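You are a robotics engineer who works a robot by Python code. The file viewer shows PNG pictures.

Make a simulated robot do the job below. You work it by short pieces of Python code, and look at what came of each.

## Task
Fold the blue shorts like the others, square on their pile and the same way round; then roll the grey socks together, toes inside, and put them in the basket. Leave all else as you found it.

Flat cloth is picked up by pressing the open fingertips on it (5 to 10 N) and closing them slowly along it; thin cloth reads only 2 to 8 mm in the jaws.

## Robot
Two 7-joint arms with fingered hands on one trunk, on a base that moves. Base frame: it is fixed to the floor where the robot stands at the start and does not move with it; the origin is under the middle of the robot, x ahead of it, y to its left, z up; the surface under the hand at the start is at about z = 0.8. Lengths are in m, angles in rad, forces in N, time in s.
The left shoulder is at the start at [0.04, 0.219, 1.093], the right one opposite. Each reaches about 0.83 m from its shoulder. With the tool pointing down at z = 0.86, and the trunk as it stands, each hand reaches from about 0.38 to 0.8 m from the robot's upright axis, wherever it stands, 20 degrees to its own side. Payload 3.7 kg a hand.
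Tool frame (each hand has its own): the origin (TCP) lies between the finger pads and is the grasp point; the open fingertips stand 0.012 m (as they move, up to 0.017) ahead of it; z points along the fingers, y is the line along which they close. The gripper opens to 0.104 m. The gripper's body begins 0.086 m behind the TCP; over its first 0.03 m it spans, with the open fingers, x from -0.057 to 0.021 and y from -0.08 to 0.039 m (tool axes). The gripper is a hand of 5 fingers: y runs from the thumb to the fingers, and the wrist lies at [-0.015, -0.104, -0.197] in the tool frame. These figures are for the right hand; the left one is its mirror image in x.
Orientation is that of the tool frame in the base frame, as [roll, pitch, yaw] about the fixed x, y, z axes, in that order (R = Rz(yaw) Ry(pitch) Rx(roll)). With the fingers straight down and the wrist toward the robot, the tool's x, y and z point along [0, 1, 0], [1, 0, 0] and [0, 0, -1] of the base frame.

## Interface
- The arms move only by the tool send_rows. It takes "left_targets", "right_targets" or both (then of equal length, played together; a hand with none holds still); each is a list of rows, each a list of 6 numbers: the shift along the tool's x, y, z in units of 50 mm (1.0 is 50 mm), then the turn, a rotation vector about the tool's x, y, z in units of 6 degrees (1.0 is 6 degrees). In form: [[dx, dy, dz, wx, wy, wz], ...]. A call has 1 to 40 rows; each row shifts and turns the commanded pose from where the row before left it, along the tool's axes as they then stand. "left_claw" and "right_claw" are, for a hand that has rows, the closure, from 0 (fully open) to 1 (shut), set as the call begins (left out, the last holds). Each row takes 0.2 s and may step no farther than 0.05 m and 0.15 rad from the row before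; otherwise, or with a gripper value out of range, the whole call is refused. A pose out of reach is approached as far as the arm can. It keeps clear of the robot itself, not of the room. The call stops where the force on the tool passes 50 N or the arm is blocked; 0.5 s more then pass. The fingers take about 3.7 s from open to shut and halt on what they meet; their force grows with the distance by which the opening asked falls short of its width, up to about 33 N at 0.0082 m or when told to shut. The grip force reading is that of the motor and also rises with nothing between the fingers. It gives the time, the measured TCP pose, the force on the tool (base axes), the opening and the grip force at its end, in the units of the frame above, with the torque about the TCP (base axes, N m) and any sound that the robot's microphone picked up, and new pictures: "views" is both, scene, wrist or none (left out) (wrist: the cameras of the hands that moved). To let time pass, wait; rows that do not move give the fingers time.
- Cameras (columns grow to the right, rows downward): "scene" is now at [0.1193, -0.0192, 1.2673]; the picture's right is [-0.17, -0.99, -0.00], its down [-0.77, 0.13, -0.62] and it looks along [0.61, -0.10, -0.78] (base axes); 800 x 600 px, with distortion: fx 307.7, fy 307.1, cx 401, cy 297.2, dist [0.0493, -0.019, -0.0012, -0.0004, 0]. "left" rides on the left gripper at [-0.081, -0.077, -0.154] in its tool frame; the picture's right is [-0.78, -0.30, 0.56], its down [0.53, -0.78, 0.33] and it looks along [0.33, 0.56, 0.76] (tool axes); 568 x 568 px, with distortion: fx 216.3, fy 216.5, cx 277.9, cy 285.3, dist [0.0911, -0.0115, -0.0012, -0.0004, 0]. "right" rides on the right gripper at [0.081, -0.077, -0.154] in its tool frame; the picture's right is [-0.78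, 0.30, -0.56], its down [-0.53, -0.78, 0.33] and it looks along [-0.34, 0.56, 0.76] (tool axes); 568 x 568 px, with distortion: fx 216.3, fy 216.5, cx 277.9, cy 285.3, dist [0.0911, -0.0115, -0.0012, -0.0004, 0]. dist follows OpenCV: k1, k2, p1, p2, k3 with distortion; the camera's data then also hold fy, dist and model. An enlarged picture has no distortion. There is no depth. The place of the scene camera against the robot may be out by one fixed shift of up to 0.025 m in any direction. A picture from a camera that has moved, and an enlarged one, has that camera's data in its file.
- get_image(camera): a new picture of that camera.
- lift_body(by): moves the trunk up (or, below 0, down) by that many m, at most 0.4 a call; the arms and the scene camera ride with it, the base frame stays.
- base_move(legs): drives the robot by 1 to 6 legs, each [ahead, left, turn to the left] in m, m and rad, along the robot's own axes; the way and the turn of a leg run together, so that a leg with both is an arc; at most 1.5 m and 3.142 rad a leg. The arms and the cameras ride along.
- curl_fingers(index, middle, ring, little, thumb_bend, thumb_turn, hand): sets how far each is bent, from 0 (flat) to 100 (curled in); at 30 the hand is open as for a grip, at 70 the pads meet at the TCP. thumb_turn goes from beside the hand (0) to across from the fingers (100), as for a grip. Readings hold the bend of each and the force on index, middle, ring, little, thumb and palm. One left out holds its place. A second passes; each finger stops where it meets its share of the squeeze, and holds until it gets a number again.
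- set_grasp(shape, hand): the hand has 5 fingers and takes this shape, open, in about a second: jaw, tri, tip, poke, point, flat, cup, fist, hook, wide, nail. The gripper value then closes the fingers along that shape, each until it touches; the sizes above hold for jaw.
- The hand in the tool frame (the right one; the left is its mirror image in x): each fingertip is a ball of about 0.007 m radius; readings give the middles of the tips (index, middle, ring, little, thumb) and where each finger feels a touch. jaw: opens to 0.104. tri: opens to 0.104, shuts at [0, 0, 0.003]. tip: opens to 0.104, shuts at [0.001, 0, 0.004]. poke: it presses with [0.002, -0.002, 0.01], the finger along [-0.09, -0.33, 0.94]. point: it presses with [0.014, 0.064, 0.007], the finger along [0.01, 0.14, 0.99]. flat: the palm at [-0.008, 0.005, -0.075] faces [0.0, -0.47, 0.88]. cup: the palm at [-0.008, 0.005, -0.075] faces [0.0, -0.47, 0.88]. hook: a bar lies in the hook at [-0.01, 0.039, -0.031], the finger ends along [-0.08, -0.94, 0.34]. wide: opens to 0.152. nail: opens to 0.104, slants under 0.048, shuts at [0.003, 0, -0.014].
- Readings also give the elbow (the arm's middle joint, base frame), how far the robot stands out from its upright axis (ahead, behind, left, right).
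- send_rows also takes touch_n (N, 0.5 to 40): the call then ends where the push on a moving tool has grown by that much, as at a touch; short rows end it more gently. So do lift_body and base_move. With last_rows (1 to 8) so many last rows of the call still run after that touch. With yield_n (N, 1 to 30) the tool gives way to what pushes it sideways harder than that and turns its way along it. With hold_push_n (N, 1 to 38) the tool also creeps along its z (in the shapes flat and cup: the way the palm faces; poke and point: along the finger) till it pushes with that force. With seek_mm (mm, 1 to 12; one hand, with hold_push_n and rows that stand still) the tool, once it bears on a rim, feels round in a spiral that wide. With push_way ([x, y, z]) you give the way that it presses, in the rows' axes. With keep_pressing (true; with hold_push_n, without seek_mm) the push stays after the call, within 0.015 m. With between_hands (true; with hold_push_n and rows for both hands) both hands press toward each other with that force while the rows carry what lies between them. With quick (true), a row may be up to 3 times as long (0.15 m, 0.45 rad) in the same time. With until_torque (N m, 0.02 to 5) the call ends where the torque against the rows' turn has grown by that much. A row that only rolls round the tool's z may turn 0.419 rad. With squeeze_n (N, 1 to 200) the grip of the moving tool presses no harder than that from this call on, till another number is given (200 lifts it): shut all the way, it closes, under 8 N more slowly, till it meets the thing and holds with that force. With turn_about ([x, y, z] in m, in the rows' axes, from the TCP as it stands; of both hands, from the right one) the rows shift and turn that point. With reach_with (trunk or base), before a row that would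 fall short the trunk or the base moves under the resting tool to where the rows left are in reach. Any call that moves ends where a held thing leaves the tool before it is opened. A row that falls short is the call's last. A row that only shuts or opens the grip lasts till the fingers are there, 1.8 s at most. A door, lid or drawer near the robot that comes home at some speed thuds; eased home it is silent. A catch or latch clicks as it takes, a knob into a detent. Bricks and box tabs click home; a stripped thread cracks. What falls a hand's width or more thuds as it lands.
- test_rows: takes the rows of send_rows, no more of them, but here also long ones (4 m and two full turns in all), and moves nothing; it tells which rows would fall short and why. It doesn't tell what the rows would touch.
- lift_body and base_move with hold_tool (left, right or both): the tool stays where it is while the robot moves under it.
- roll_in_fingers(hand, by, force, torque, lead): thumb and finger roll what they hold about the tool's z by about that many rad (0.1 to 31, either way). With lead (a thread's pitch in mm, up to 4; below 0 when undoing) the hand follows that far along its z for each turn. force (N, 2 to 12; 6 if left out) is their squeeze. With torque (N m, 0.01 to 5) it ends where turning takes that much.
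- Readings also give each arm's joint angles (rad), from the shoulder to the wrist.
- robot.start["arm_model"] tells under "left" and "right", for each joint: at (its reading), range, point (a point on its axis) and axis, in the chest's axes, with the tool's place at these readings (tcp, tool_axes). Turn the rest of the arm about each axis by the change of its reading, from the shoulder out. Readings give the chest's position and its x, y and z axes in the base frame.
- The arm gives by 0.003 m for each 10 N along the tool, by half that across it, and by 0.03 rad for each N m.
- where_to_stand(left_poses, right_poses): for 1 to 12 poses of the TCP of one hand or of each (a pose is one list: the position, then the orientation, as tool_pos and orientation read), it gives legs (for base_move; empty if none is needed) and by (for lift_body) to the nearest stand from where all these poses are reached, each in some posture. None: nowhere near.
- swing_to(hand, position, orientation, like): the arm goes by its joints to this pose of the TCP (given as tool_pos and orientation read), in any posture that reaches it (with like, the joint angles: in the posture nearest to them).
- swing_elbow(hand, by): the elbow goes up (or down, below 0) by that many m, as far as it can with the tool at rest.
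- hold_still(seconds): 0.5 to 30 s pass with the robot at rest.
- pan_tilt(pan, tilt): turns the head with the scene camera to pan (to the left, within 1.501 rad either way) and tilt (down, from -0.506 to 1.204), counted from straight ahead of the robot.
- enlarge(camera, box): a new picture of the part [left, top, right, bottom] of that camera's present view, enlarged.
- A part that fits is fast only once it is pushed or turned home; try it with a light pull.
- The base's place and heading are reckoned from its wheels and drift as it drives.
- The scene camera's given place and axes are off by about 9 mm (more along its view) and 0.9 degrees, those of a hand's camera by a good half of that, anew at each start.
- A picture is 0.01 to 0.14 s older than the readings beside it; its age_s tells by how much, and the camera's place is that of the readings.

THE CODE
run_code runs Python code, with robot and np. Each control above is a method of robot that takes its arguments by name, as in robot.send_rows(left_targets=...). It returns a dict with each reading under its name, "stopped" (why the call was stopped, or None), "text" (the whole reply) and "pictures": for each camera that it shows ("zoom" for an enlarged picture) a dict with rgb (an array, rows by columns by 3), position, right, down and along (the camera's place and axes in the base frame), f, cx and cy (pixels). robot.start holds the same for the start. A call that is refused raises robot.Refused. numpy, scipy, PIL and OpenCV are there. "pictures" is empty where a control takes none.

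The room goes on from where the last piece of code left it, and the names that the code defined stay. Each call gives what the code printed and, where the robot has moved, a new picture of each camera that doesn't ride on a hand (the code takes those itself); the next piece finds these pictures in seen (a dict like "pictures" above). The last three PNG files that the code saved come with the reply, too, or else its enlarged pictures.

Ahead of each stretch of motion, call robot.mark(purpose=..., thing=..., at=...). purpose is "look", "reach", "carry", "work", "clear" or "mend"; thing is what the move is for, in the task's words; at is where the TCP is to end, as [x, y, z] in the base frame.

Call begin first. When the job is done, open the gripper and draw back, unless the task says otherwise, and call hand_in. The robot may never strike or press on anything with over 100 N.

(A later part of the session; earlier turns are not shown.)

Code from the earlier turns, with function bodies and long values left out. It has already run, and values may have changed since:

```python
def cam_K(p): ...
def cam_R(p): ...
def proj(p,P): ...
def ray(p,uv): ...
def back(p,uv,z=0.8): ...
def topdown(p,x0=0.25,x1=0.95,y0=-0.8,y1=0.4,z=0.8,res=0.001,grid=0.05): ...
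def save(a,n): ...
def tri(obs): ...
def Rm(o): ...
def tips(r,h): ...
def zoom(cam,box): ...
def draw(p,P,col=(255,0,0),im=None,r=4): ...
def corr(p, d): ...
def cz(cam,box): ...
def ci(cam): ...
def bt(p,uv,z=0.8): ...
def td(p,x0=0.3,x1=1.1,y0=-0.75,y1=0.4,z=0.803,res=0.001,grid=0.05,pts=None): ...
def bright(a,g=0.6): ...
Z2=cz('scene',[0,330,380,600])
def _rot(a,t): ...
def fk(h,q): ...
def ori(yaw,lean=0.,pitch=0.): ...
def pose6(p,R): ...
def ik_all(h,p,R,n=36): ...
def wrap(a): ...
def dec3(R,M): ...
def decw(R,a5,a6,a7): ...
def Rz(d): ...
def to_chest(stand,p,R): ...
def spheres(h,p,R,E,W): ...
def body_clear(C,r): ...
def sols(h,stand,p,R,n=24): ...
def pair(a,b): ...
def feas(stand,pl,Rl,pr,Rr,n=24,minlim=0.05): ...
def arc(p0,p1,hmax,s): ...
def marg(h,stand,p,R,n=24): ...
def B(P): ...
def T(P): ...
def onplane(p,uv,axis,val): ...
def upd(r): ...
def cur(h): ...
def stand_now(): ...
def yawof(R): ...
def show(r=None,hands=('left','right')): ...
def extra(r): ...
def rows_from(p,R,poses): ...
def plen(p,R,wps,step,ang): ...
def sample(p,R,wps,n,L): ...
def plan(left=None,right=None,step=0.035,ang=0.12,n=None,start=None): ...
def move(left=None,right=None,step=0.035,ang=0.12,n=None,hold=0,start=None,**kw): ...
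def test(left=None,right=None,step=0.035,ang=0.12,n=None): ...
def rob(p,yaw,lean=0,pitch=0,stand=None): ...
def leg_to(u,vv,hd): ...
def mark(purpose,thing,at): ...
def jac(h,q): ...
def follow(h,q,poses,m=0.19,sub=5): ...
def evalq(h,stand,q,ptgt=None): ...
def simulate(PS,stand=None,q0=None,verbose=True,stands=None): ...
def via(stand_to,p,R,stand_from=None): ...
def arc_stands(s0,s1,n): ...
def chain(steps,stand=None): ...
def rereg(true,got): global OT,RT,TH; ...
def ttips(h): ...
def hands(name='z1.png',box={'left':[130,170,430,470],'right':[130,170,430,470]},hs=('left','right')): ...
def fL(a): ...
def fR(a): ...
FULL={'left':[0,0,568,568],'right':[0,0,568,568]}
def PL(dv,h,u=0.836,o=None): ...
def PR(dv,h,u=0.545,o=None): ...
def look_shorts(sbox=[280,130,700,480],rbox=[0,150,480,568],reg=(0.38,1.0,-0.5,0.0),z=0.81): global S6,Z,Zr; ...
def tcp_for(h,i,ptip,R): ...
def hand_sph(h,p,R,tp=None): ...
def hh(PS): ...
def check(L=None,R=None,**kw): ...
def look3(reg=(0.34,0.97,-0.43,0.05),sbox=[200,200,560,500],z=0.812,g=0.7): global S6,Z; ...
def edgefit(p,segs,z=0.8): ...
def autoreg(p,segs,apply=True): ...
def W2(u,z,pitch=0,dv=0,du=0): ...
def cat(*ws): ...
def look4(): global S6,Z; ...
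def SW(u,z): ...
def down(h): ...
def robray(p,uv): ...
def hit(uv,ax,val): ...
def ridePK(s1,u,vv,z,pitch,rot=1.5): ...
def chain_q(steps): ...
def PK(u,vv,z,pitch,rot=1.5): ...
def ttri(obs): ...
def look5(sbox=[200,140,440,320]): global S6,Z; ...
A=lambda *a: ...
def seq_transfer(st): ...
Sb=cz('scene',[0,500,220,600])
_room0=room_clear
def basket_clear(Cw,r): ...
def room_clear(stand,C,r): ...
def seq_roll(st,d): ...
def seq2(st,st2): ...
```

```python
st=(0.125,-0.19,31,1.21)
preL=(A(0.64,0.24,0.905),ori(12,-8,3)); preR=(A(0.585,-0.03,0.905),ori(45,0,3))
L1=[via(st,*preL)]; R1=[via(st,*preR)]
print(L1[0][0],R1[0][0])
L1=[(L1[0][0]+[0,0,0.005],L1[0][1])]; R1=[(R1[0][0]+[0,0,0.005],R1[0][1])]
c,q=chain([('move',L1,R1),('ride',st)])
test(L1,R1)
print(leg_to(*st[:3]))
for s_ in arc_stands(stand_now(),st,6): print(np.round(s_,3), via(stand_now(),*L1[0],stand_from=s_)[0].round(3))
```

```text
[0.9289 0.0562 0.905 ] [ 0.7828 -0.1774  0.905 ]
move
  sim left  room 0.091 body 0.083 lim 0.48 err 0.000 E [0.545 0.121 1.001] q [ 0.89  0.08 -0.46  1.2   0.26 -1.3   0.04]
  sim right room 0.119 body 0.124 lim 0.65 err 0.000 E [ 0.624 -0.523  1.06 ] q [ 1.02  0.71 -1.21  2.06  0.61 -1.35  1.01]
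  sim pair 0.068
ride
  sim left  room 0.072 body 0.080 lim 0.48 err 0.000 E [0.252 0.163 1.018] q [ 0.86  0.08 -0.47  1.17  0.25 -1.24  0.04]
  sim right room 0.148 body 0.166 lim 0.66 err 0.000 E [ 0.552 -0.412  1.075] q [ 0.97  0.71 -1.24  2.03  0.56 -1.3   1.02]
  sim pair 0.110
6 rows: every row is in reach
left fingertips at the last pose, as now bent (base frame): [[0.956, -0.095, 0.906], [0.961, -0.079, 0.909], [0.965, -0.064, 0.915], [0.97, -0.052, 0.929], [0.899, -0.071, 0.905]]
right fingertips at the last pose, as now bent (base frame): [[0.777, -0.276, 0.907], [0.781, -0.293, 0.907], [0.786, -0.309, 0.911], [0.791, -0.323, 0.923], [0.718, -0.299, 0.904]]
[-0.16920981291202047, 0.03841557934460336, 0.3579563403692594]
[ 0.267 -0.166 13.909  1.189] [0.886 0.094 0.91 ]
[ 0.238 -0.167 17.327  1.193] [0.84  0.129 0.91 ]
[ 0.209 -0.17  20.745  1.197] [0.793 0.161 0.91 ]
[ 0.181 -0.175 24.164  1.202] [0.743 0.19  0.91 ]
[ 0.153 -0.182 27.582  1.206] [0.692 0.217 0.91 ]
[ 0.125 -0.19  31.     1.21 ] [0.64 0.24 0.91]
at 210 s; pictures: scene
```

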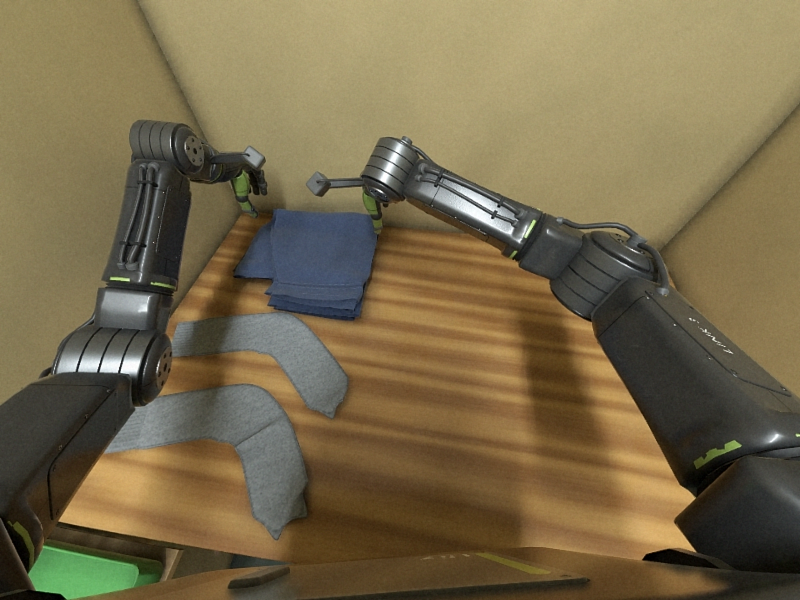

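```python
L1=[(L1[0][0]*[1,1,0]+[0,0,0.925],L1[0][1])]; R1=[(R1[0][0]*[1,1,0]+[0,0,0.91],R1[0][1])]
mark('reach','grey socks',A(0.64,0.24,0.95))
r=move(L1,R1,left_claw=0.6,right_claw=0.6); show(r)
if not r['stopped']:
    r=upd(robot.lift_body(by=0.025))
    r=upd(robot.base_move(legs=[leg_to(*st[:3])])); show(r); print(r['text'][:200])
S=ci('scene'); save(bright(S['rgb'],0.7),'z2.png'); Z=hands(box=FULL)
save(bright(td(S,0.3,1.1,-0.4,0.4,z=0.8,res=0.001),0.7),'z3.png')
```

```text
stopped: None t 212.0
left p [0.9292 0.0571 0.9251] yaw -9 z [ 0.07  0.13 -0.99] F [ 0.1 -0.3 -0.2] w 0.041 gf 0.0 ff [0.0, 0.0, 0.1, 0.0, 0.0, 0.0] 
    elbow [0.551 0.147 1.014] q [0.941, 0.171, -0.59, 1.264, 0.37, -1.325, 0.138]
right p [ 0.7829 -0.1769  0.909 ] yaw 24 z [ 0.05  0.02 -1.  ] F [ 0.2 -0.5 -0.3] w 0.0414 gf 0.1 ff [0.0, 0.1, 0.1, 0.0, 0.1, 0.1] 
    elbow [ 0.629 -0.524  1.059] q [1.019, 0.71, -1.218, 2.087, 0.6, -1.372, 1.038]
stand [ 0.296 -0.166 10.491  1.185]
stopped: None t 215.1
left p [0.6421 0.2367 0.9506] yaw 11 z [ 0.02  0.15 -0.99] F [-0.1 -0.1 -0.2] w 0.0414 gf 0.1 ff [0.0, 0.0, 0.0, 0.1, 0.0, 0.1] 
    elbow [0.257 0.191 1.038] q [0.941, 0.169, -0.588, 1.265, 0.368, -1.328, 0.138]
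right p [ 0.5862 -0.0334  0.9339] yaw 44 z [ 0.04  0.04 -1.  ] F [ 0.2  0.  -0.3] w 0.0414 gf 0.1 ff [0.0, 0.1, 0.1, 0.0, 0.1, 0.0] 
    elbow [ 0.562 -0.412  1.084] q [1.023, 0.712, -1.22, 2.087, 0.604, -1.374, 1.04]
stand [ 0.126 -0.187 30.831  1.209]
time: 215.1
left_tool_pos: [0.6707, 0.1394, 0.9506]
left_orientation: [3.089, -0.143, 1.629]
left_force: [-0.1, -0.1, -0.2]
left_moment: [0.03, -0.04, 0.02]
left_grip_width: 0.0414
left_gripper_force:
at 215 s; pictures: scene, z2.png, z1.png, z3.png
```

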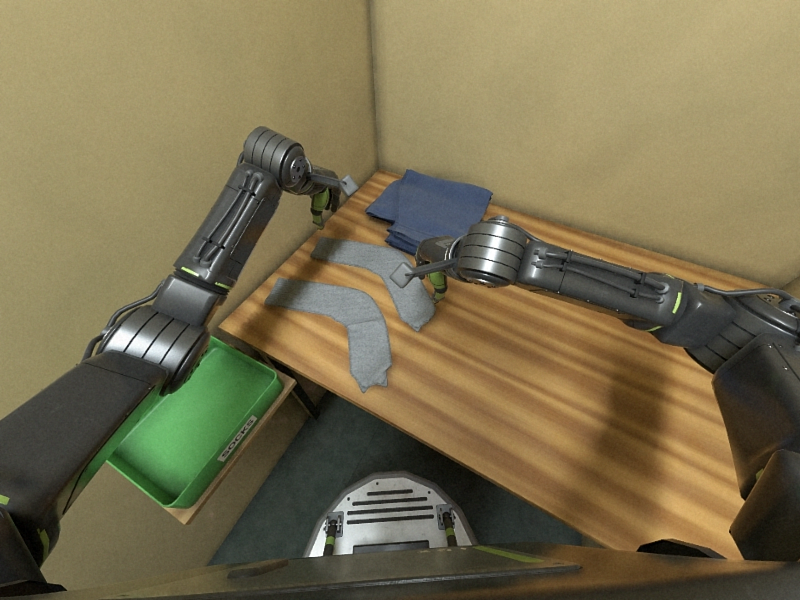

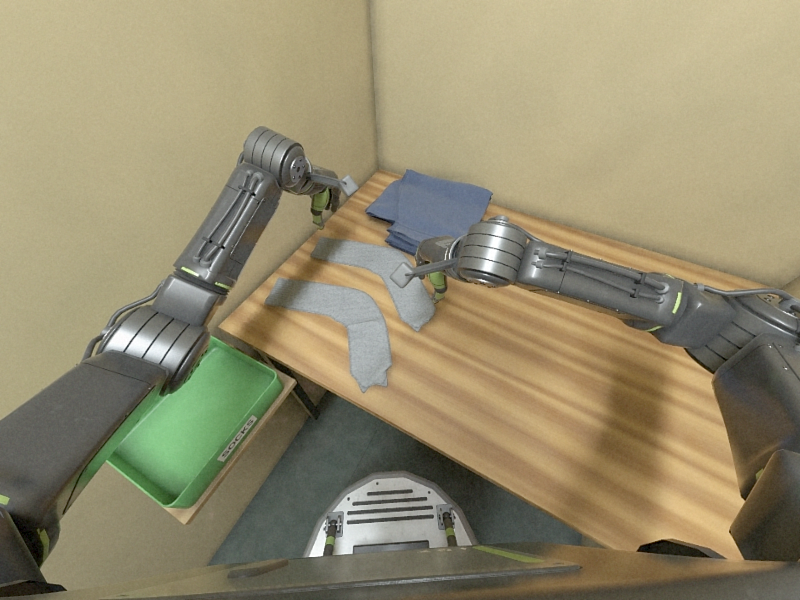

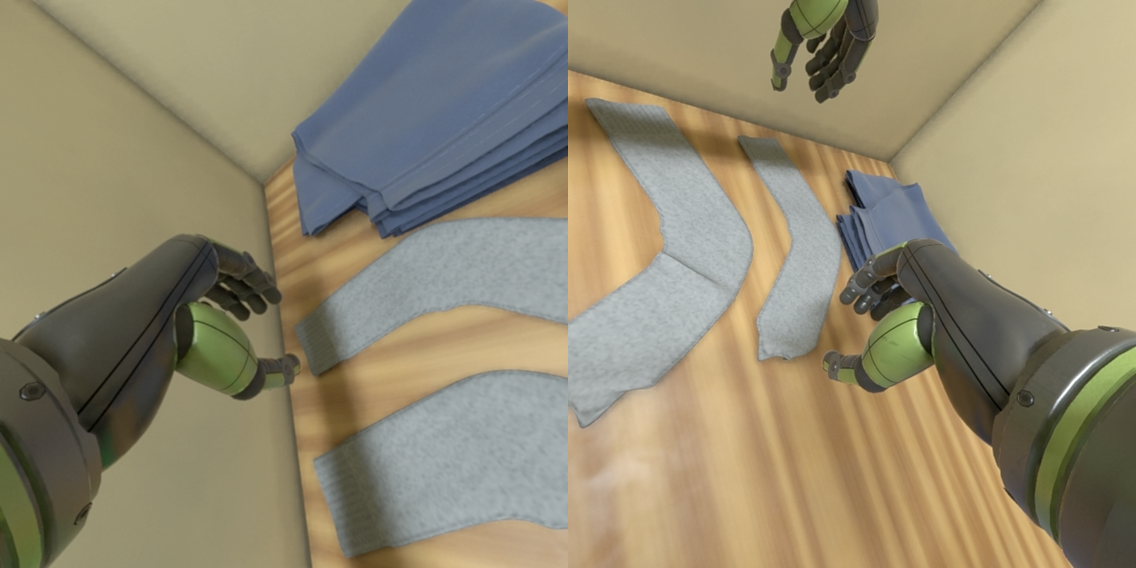

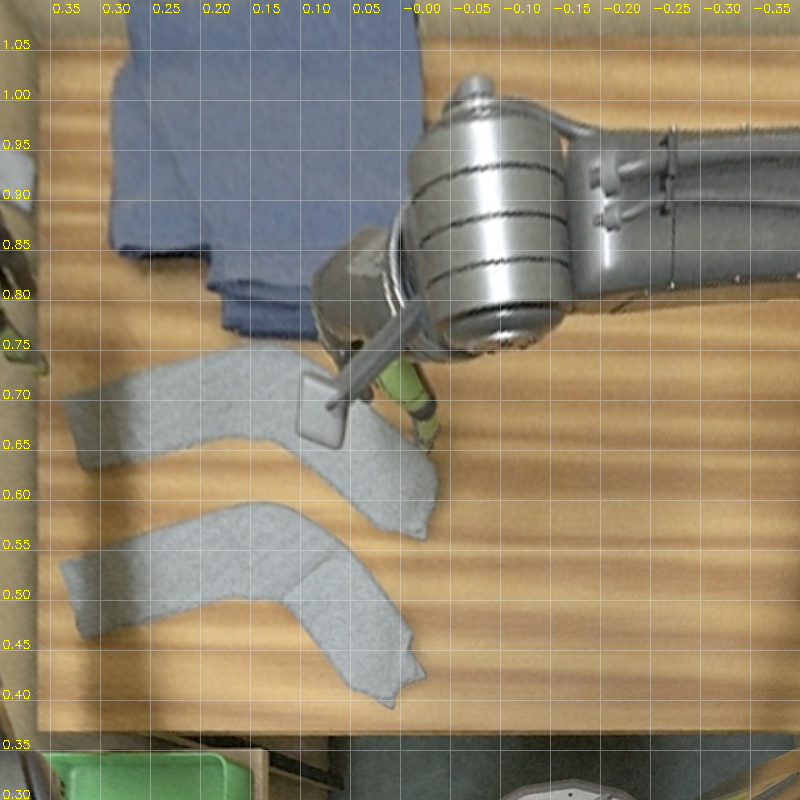

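```python
S=cz('scene',[230,200,470,410])
def three(u0,u1,v0,v1,z=0.803,res=0.001,pts=None,P=None,grid=0.05):
    return bright(np.hstack([td(p_,u0,u1,v0,v1,z=z,res=res,pts=pts,grid=grid) for p_ in (P or (S,Z[0],Z[1]))]),0.75)
save(three(0.36,0.80,-0.08,0.38,res=0.0009),'z1.png')
Zt=cz('right',[130,280,290,400]); Zc_=cz('left',[270,270,420,420])
save(np.hstack([bright(Zt['rgb'],0.75)[:568,:568],bright(Zc_['rgb'],0.75)]),'z2.png')
print(Zt['rgb'].shape)
```

```text
(568, 568, 3)
at 215 s; pictures: z1.png, z2.png
```

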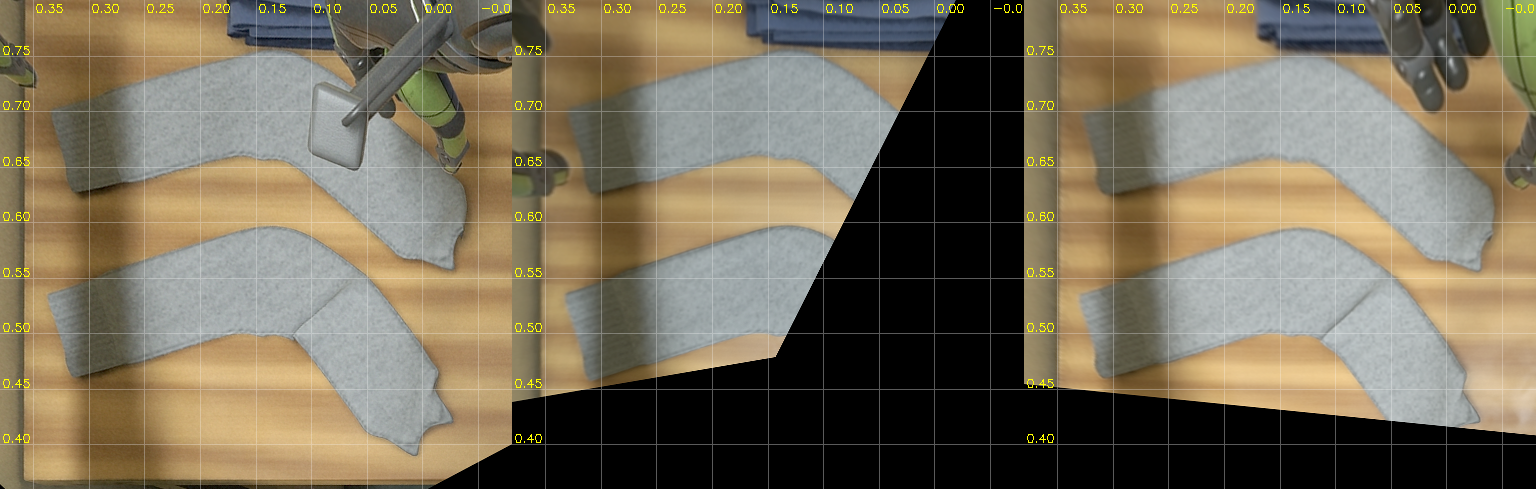

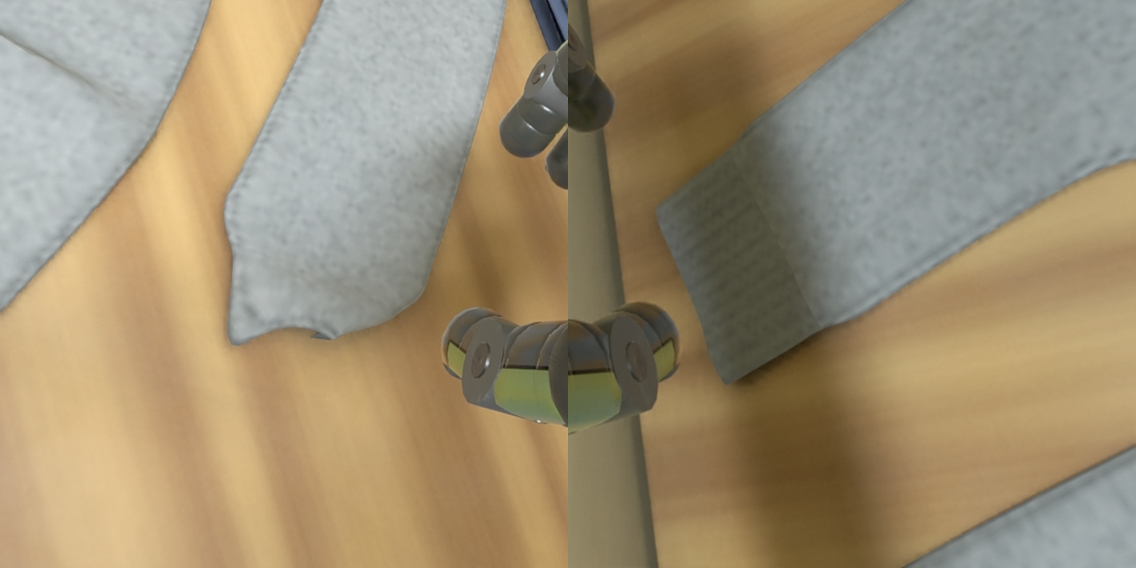

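```python
Lg=ori(12,-8,0); Rg=ori(45,0,0)
gl=tcp_for('left',4,A(0.620,0.277,0.812),Lg); gr=tcp_for('right',4,A(0.572,-0.042,0.8095),Rg)
print(gl[0],gr[0])
L1=[(gl[0]+[0,-0.008,0.04],Lg),(gl[0]+[0,0,0.008],Lg),gl]; R1=[(gr[0]+[0,0,0.04],Rg),(gr[0]+[0,0,0.008],Rg),gr]
check(L1,R1,step=0.02)
mark('reach','grey socks',gr[0])
r=move(L1,R1,step=0.02); show(r)
if not r['stopped']:
    r=upd(robot.send_rows(left_targets=[[0.]*6]*3,right_targets=[[0.]*6]*3,hold_push_n=6)); show(r)
print(ttips('left').round(4),ttips('right').round(4))
Z=hands(box={'left':[200,240,380,420],'right':[190,240,370,420]})
```

```text
[0.6493 0.2822 0.8155] [ 0.592  -0.0226  0.8122]
  sim left  room 0.029 body 0.087 lim 0.48 err 0.000 E [0.267 0.173 1.037] q [ 0.95  0.08 -0.6   0.71  0.4  -0.9  -0.02]
  sim right room 0.120 body 0.152 lim 0.68 err 0.000 E [ 0.535 -0.399  1.04 ] q [ 0.86  0.64 -1.32  1.81  0.45 -1.11  1.01]
  sim pair 0.121
  hands min 0.114 end 0.135 rows 8
stopped: None t 217.1
left p [0.6502 0.2825 0.8145] yaw 12 z [-0.03  0.13 -0.99] F [0.1 0.  0.1] w 0.0414 gf 0.1 ff [0.1, 0.1, 0.1, 0.0, 0.1, 0.1] 
    elbow [0.263 0.174 1.03 ] q [0.918, 0.112, -0.588, 0.777, 0.396, -0.925, -0.024]
right p [ 0.5922 -0.0221  0.8122] yaw 45 z [ 0.  0. -1.] F [ 0.  -0.2  0. ] w 0.0414 gf 0.1 ff [0.0, 0.0, 0.0, 0.0, 0.0, 0.0] 
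    elbow [ 0.539 -0.4    1.037] q [0.855, 0.63, -1.323, 1.826, 0.428, -1.136, 1.026]
stand [ 0.126 -0.187 30.831  1.209]
stopped: None t 218.2
left p [0.6505 0.2829 0.8137] yaw 12 z [-0.02  0.14 -0.99] F [-0.4  0.8  6.6] w 0.0403 gf 0.0 ff [0.1, 0.0, 0.0, 0.1, 0.0, 0.1] 
    elbow [0.265 0.172 1.03 ] q [0.918, 0.106, -0.586, 0.763, 0.389, -0.908, -0.017]
right p [ 0.5926 -0.0221  0.8103] yaw 45 z [ 0.01  0.01 -1.  ] F [-0.5 -0.4  6.5] w 0.041 gf 0.1 ff [0.0, 0.0, 0.0, 0.0, 0.1, 0.0] 
    elbow [ 0.538 -0.4    1.035] q [0.848, 0.628, -1.323, 1.817, 0.415, -1.122, 1.028]
stand [ 0.126 -0.187 30.831  1.209]
[[0.6779 0.2832 0.8088]
 [0.6739 0.2998 0.8112]
 [0.6739 0.3152 0.818 ]
 [0.6713 0.3287 0.8319]
 [0.6212 0.2777 0.8099]] [[ 0.6073  0.0011  0.8065]
 [ 0.62   -0.0101  0.8067]
 [ 0.6329 -0.021   0.8105]
 [ 0.6451 -0.0304  0.8223]
 [ 0.5726 -0.0415  0.8072]]
at 218 s; pictures: scene, z1.png
```

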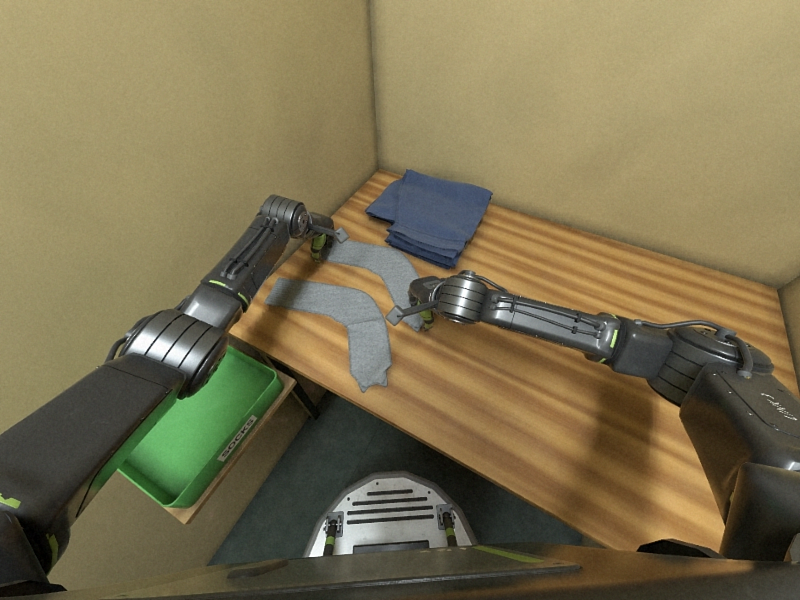

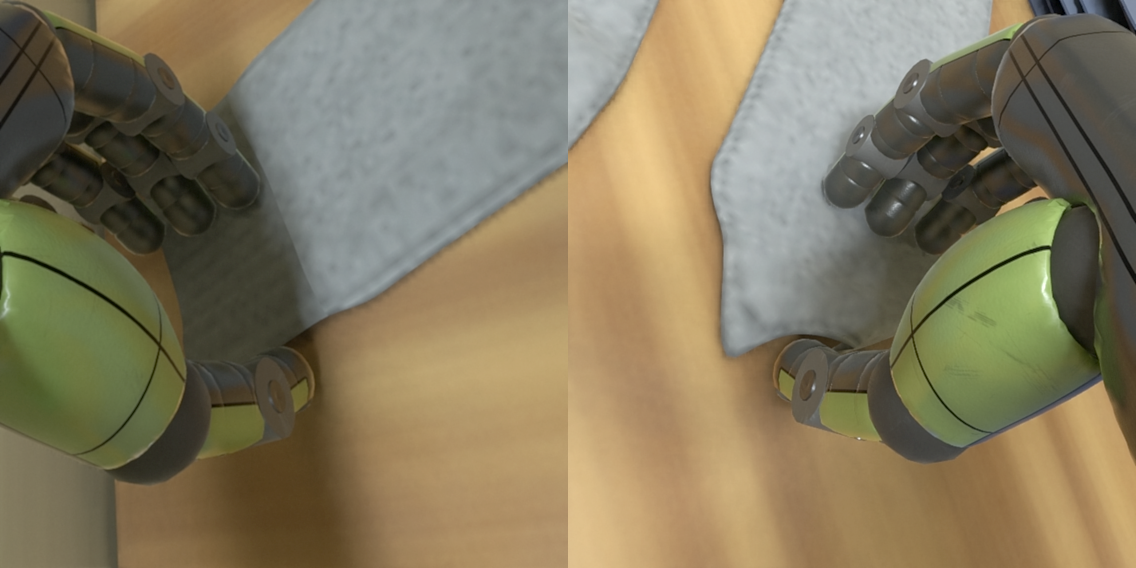

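```python
pl,_=cur('left'); pr_,_=cur('right')
dirv=lambda yaw: A(np.cos(np.radians(yaw)),np.sin(np.radians(yaw)),0)
L1=[(pl+0.005*dirv(12)+[0,0,-0.0015],ori(12,-8,3.5)),(pl+0.019*dirv(12)+[0,0,-0.002],ori(12,-8,7))]
R1=[(pr_+0.005*dirv(45)+[0,0,-0.0015],ori(45,0,3.5)),(pr_+0.019*dirv(45)+[0,0,-0.002],ori(45,0,7))]
mark('work','grey socks',R1[-1][0])
r=move(L1,R1,n=8,hold=2,hold_push_n=6,left_claw=1.0,right_claw=1.0); show(r)
print(ttips('left').round(4),ttips('right').round(4))
Z=hands(box={'left':[200,240,380,420],'right':[190,240,370,420]})
S=cz('scene',[230,200,470,410]); save(bright(S['rgb'],0.7),'z2.png')
```

```text
stopped: None t 220.7
left p [0.6683 0.2869 0.8137] yaw 11 z [ 0.08  0.16 -0.98] F [-0.8  0.4  4.7] w 0.0 gf 33.7 ff [0.0, 0.1, 0.0, 0.0, 0.7, 0.0] 
    elbow [0.265 0.17  1.028] q [0.909, 0.099, -0.574, 0.73, 0.396, -0.771, -0.045]
right p [ 0.6046 -0.0079  0.8113] yaw 45 z [ 0.08  0.08 -0.99] F [-0.5 -0.3  3.3] w 0.0 gf 32.7 ff [0.1, 0.0, 0.0, 0.0, 0.1, 0.0] 
    elbow [ 0.533 -0.4    1.028] q [0.817, 0.62, -1.311, 1.798, 0.293, -1.058, 1.066]
stand [ 0.126 -0.186 30.831  1.208]
[[0.6724 0.2816 0.81  ]
 [0.6664 0.299  0.812 ]
 [0.6618 0.3131 0.8166]
 [0.659  0.3271 0.8314]
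 [0.6609 0.2871 0.8102]] [[ 0.601  -0.0014  0.8078]
 [ 0.6162 -0.0151  0.8073]
 [ 0.624  -0.028   0.8117]
 [ 0.6361 -0.0374  0.8236]
 [ 0.5986 -0.0145  0.8072]]
at 221 s; pictures: scene, z1.png, z2.png
```

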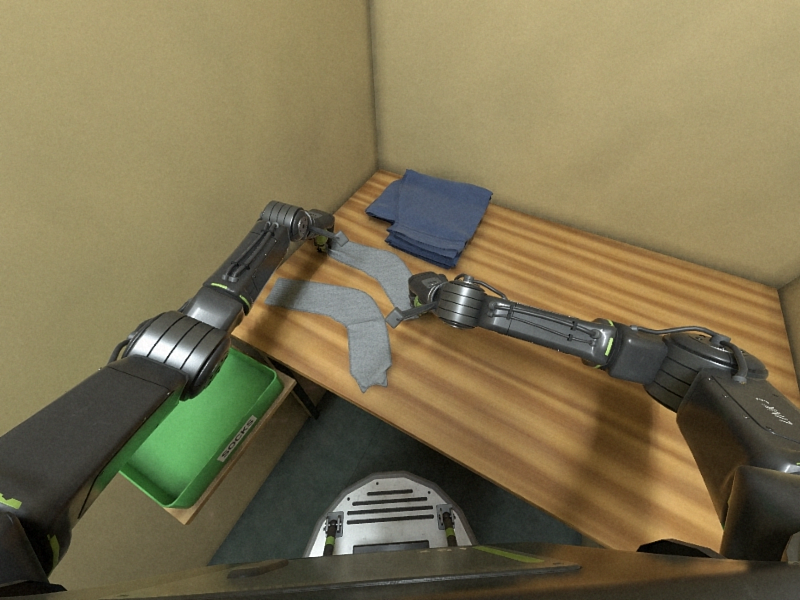

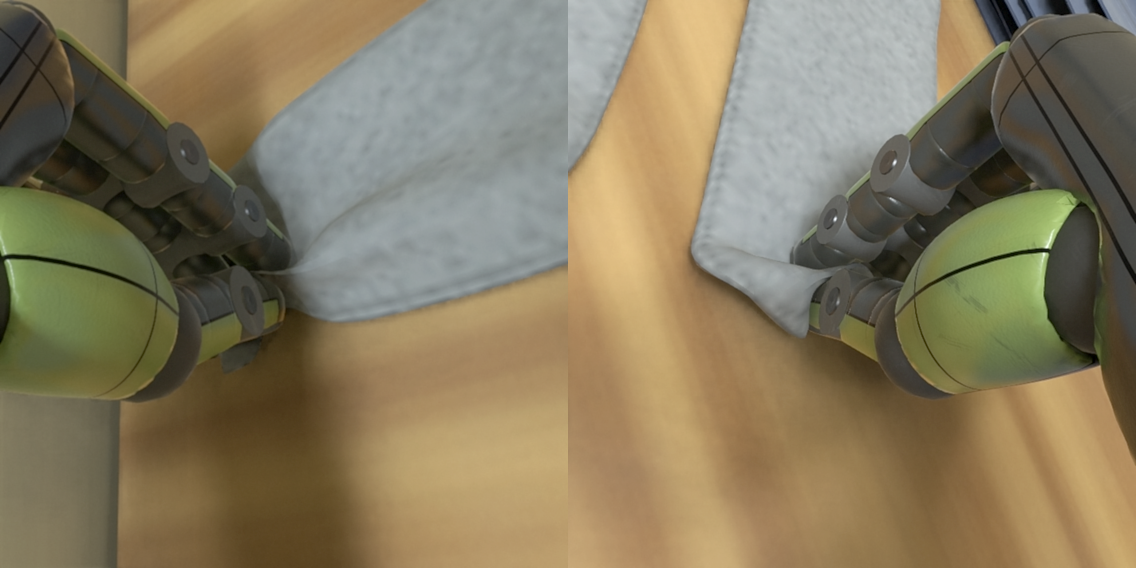

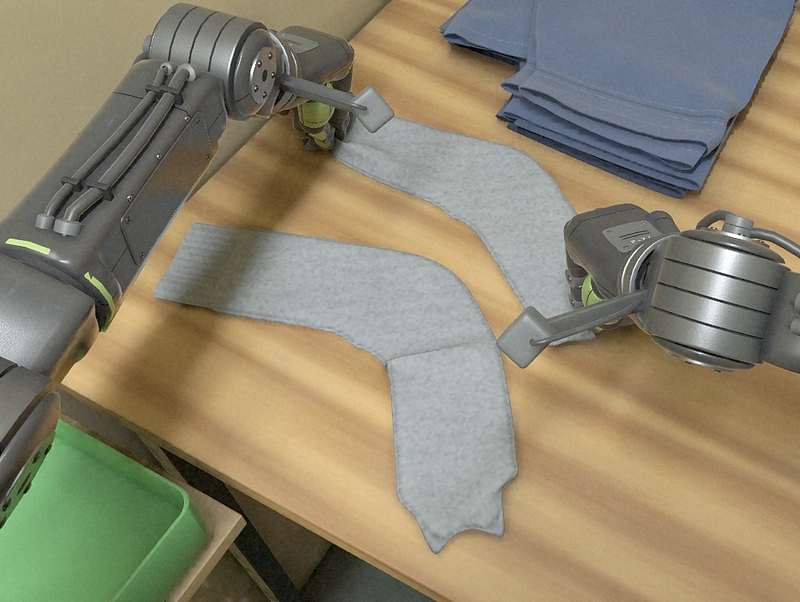

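```python
GL,_=cur('left'); GR,_=cur('right')
L1=[(GL+[-0.008,0,0.03],ori(12,-8,8)),(GL+[-0.03,0,0.065],ori(12,-8,9)),(GL+[-0.075,0,0.085],ori(12,-8,10))]
R1=[(GR+[-0.008,0,0.03],ori(45,0,7)),(GR+[-0.03,0,0.065],ori(45,0,7)),(GR+[-0.075,0,0.085],ori(44,0,7))]
check(L1,R1,step=0.018)
mark('carry','grey socks',A(0.438,0.015,0.815))
r=move(L1,R1,step=0.018); show(r)
Z=hands(box=FULL)
S=cz('scene',[230,200,470,410]); save(bright(S['rgb'],0.7),'z2.png')
save(three(0.36,0.80,-0.08,0.38,res=0.0009),'z3.png')
```

```text
sim left  room 0.026 body 0.087 lim 0.51 err 0.000 E [0.182 0.212 0.993] q [ 0.72  0.33 -0.52  1.41  0.4  -1.11  0.07]
  sim right room 0.127 body 0.143 lim 0.58 err 0.000 E [ 0.537 -0.384  1.04 ] q [ 0.88  0.6  -1.29  2.13  0.32 -1.43  1.16]
  sim pair 0.131
  hands min 0.121 end 0.121 rows 7
stopped: None t 223.4
left p [0.5927 0.2868 0.8955] yaw 10 z [ 0.14  0.17 -0.97] F [ 0.   0.  -0.4] w 0.0 gf 15.1 ff [0.0, 0.1, 0.0, 0.1, 0.0, 0.0] 
    elbow [0.179 0.211 0.991] q [0.702, 0.349, -0.508, 1.436, 0.407, -1.11, 0.066]
right p [ 0.5303 -0.0088  0.8946] yaw 44 z [ 0.08  0.08 -0.99] F [ 0.6  0.3 -0.4] w 0.0 gf 32.8 ff [0.0, 0.0, 0.1, 0.0, 0.1, 0.1] 
    elbow [ 0.541 -0.384  1.037] q [0.876, 0.585, -1.292, 2.14, 0.312, -1.442, 1.162]
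stand [ 0.126 -0.187 30.831  1.209]
at 224 s; pictures: scene, z1.png, z2.png, z3.png
```

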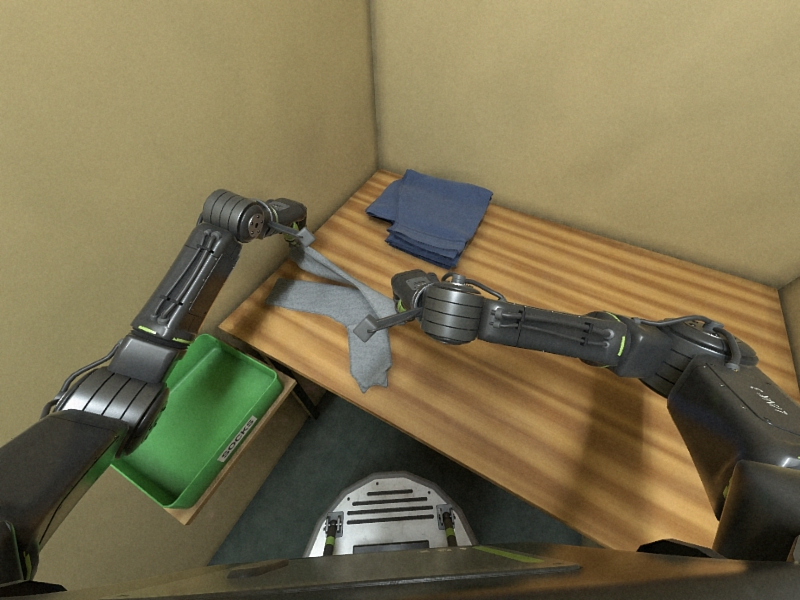

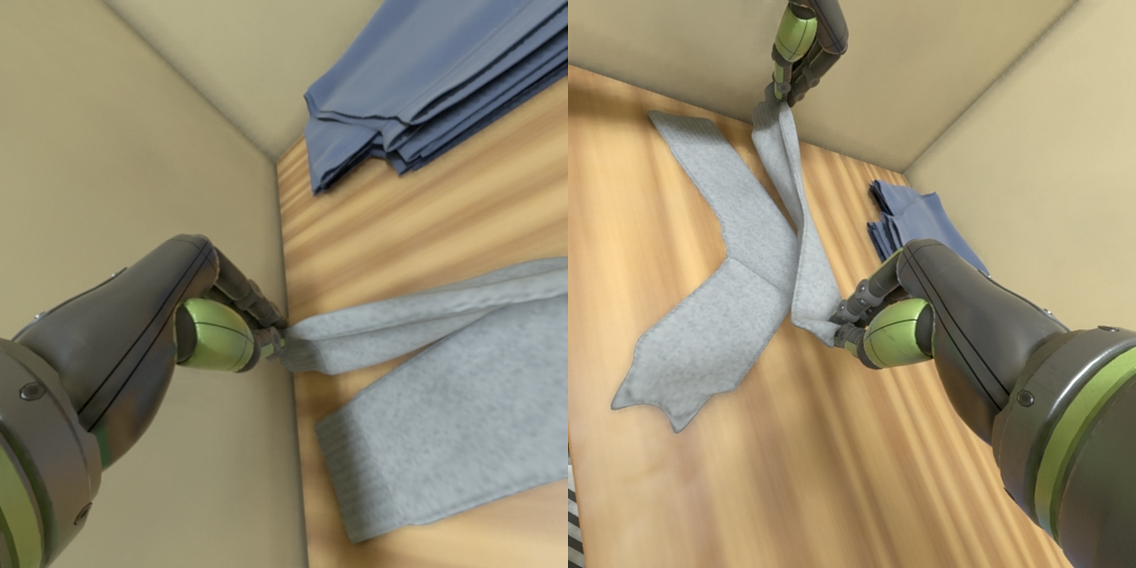

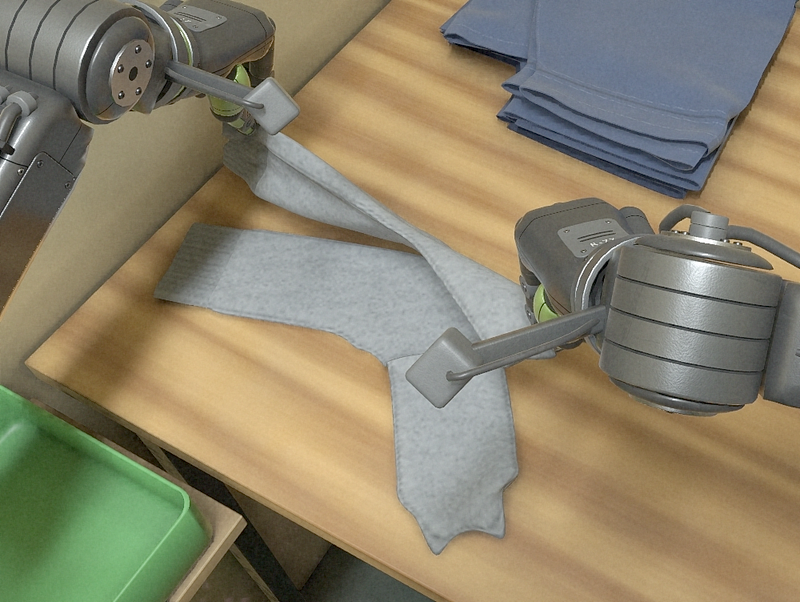

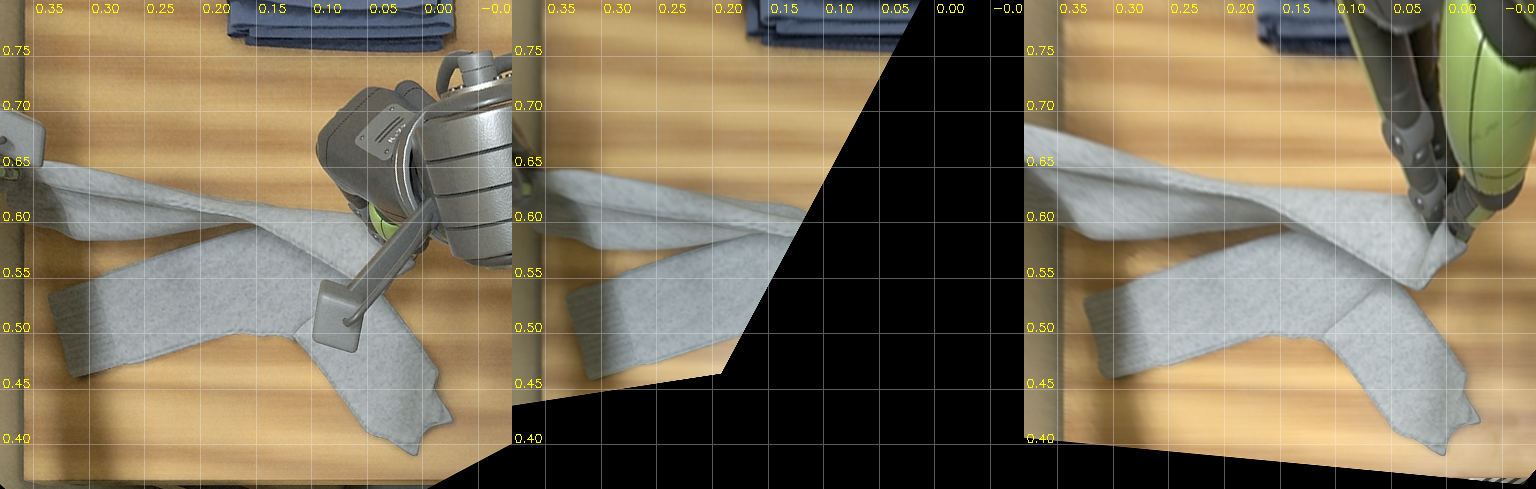

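```python
L1=[(GL+[-0.108,0,0.075],ori(13,-8,10)),(GL+[-0.143,-0.001,0.047],ori(14,-8,10)),(GL+[-0.165,-0.002,0.018],ori(15,-8,10)),(GL+[-0.167,-0.002,0.008],ori(15,-8,10))]
R1=[(GR+[-0.108,0,0.075],ori(43,0,7)),(GR+[-0.145,0.004,0.047],ori(41,0,7)),(GR+[-0.168,0.018,0.018],ori(38,0,7)),(GR+[-0.170,0.024,0.008],ori(36,0,7))]
ev=check(L1,R1,step=0.016)
r=move(L1,R1,step=0.016); show(r)
Z=hands(box=FULL)
S=cz('scene',[230,230,450,410]); save(bright(S['rgb'],0.7),'z2.png')
save(three(0.36,0.66,-0.08,0.38,res=0.0009),'z3.png')
```

```text
sim left  room 0.026 body 0.107 lim 0.76 err 0.000 E [0.084 0.204 0.951] q [ 0.39  0.47 -0.46  1.64  0.32 -1.    0.16]
  sim right room 0.098 body 0.079 lim 0.38 err 0.000 E [ 0.48  -0.327  0.973] q [ 0.68  0.33 -1.47  2.03 -0.05 -1.62  1.41]
  sim pair 0.104
  hands min 0.094 end 0.094 rows 9
stopped: None t 227.1
left p [0.501  0.2843 0.822 ] yaw 14 z [ 0.13  0.18 -0.98] F [ 0.1  0.1 -0.1] w 0.0 gf 14.9 ff [0.0, 0.1, 0.0, 0.0, 0.1, 0.1] 
    elbow [0.084 0.201 0.951] q [0.372, 0.485, -0.442, 1.669, 0.333, -1.005, 0.164]
right p [0.4351 0.0161 0.8185] yaw 36 z [ 0.1   0.07 -0.99] F [-0.2 -0.2 -0.5] w 0.0 gf 33.1 ff [0.1, 0.0, 0.0, 0.0, 0.1, 0.1] 
    elbow [ 0.482 -0.327  0.97 ] q [0.672, 0.312, -1.477, 2.023, -0.061, -1.641, 1.41]
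stand [ 0.126 -0.187 30.831  1.209]
at 227 s; pictures: scene, z1.png, z2.png, z3.png
```

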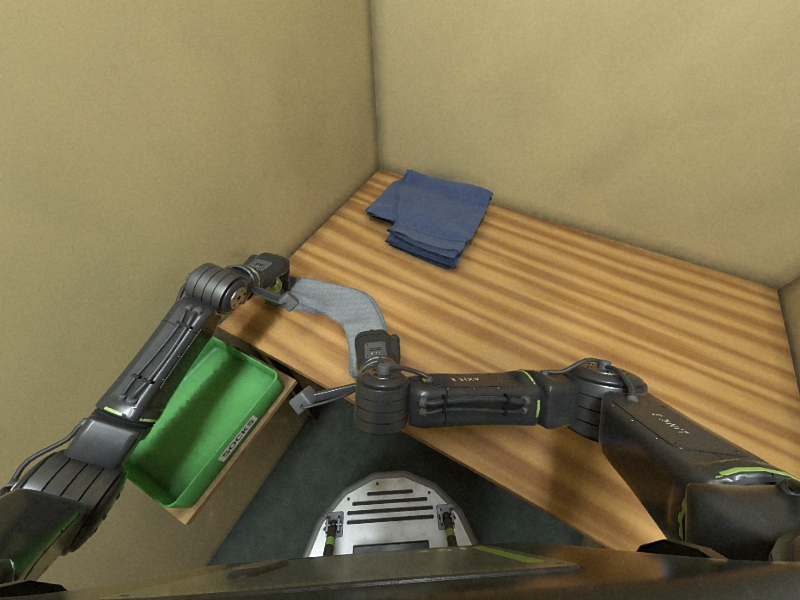

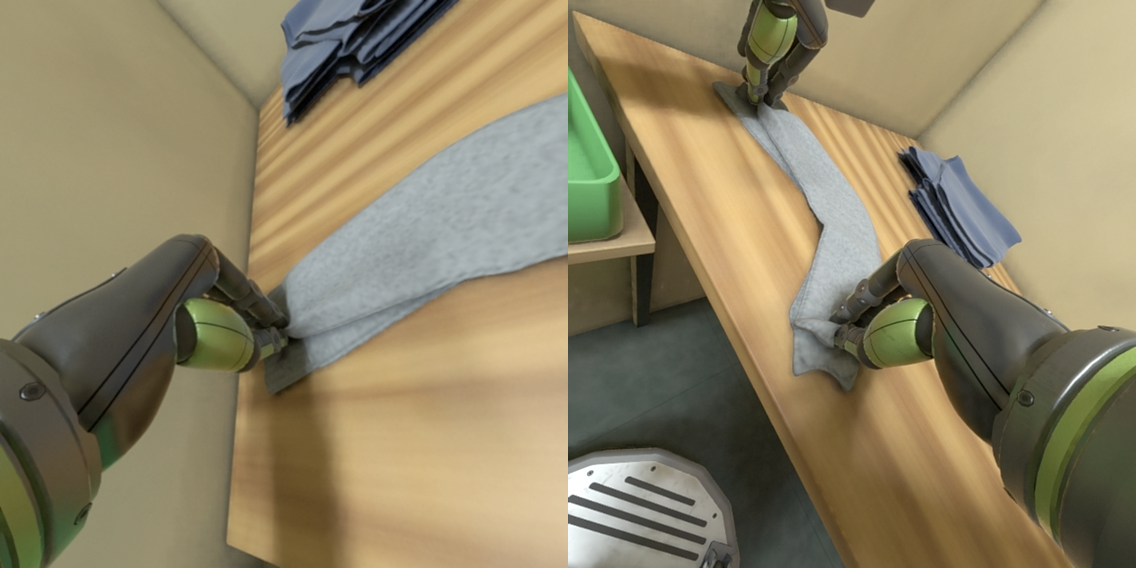

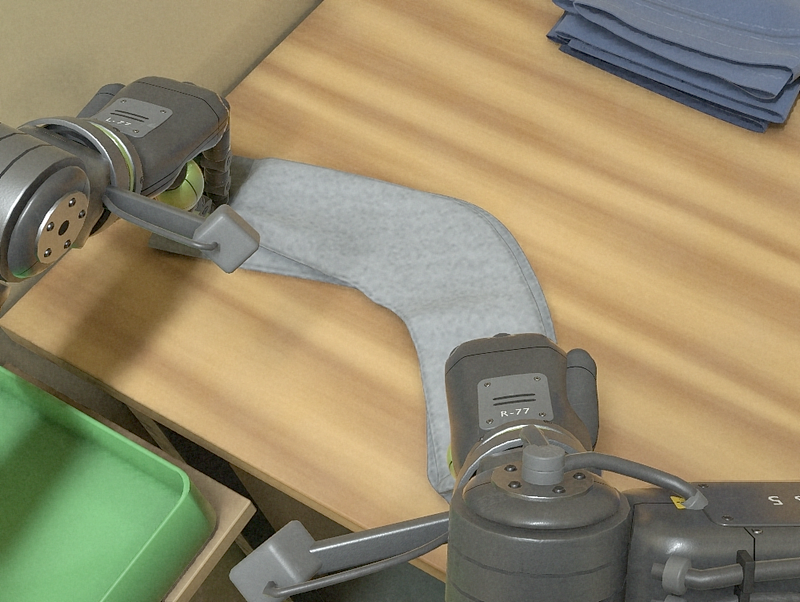

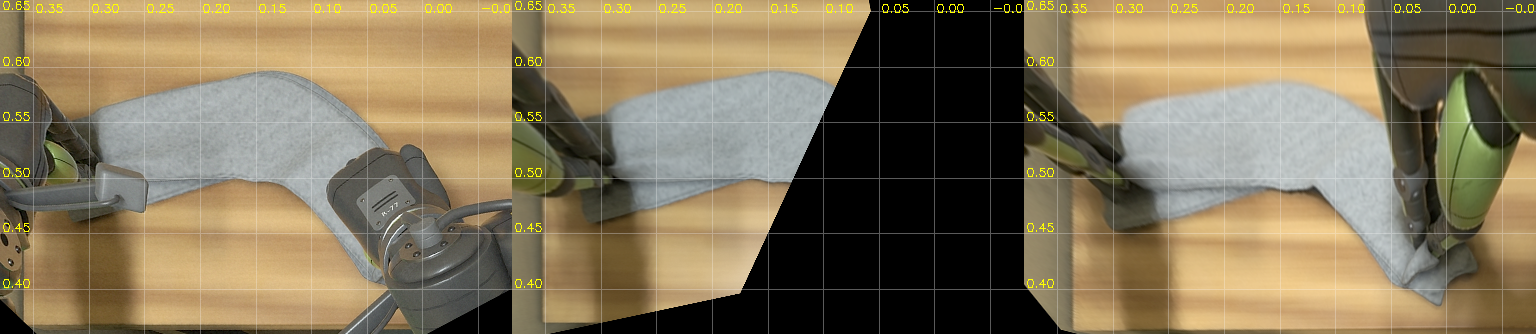

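```python
pl,Rl=cur('left'); pr_,Rr=cur('right')
mark('work','grey socks',A(0.44,-0.007,0.813))
r=move([(pl+[0,0,-0.0055],Rl)],[(pr_+[0,0,-0.0055],Rr)],n=2,hold=2,hold_push_n=4); show(r)
pl,Rl=cur('left'); pr_,Rr=cur('right')
r=move([(pl,Rl)],[(pr_+[0.006,-0.023,0],ori(45,0,7))],n=5,hold_push_n=4); show(r)
Z=hands(box=FULL)
S=cz('scene',[230,230,450,410]); save(bright(S['rgb'],0.7),'z2.png')
save(three(0.36,0.66,-0.08,0.38,res=0.0009),'z3.png')
```

```text
stopped: None t 228.8
left p [0.5029 0.2853 0.8142] yaw 14 z [ 0.13  0.18 -0.97] F [-0.   0.9  4.6] w 0.0 gf 33.3 ff [0.0, 0.0, 0.1, 0.0, 0.1, 0.1] 
    elbow [0.085 0.199 0.95 ] q [0.37, 0.476, -0.447, 1.639, 0.323, -0.976, 0.159]
right p [0.4358 0.0168 0.8121] yaw 36 z [ 0.1   0.07 -0.99] F [ 0.5 -1.4  5. ] w 0.0 gf 32.9 ff [0.1, 0.1, 0.0, 0.0, 0.1, 0.1] 
    elbow [ 0.48  -0.328  0.968] q [0.665, 0.314, -1.48, 2.002, -0.072, -1.618, 1.414]
stand [ 0.126 -0.187 30.831  1.209]
stopped: None t 230.2
left p [0.5029 0.285  0.8143] yaw 14 z [ 0.13  0.18 -0.97] F [0.  0.6 4.3] w 0.0 gf 33.1 ff [0.0, 0.0, 0.1, 0.0, 0.0, 0.0] 
    elbow [0.085 0.199 0.95 ] q [0.37, 0.476, -0.447, 1.641, 0.323, -0.976, 0.159]
right p [ 0.4409 -0.0057  0.8125] yaw 45 z [ 0.09  0.09 -0.99] F [-0.   0.7  3.7] w 0.0 gf 33.5 ff [0.1, 0.0, 0.1, 0.0, 0.0, 0.0] 
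    elbow [ 0.498 -0.366  0.983] q [0.684, 0.45, -1.501, 2.096, -0.031, -1.475, 1.326]
stand [ 0.126 -0.187 30.831  1.209]
at 230 s; pictures: scene, z1.png, z2.png, z3.png
```

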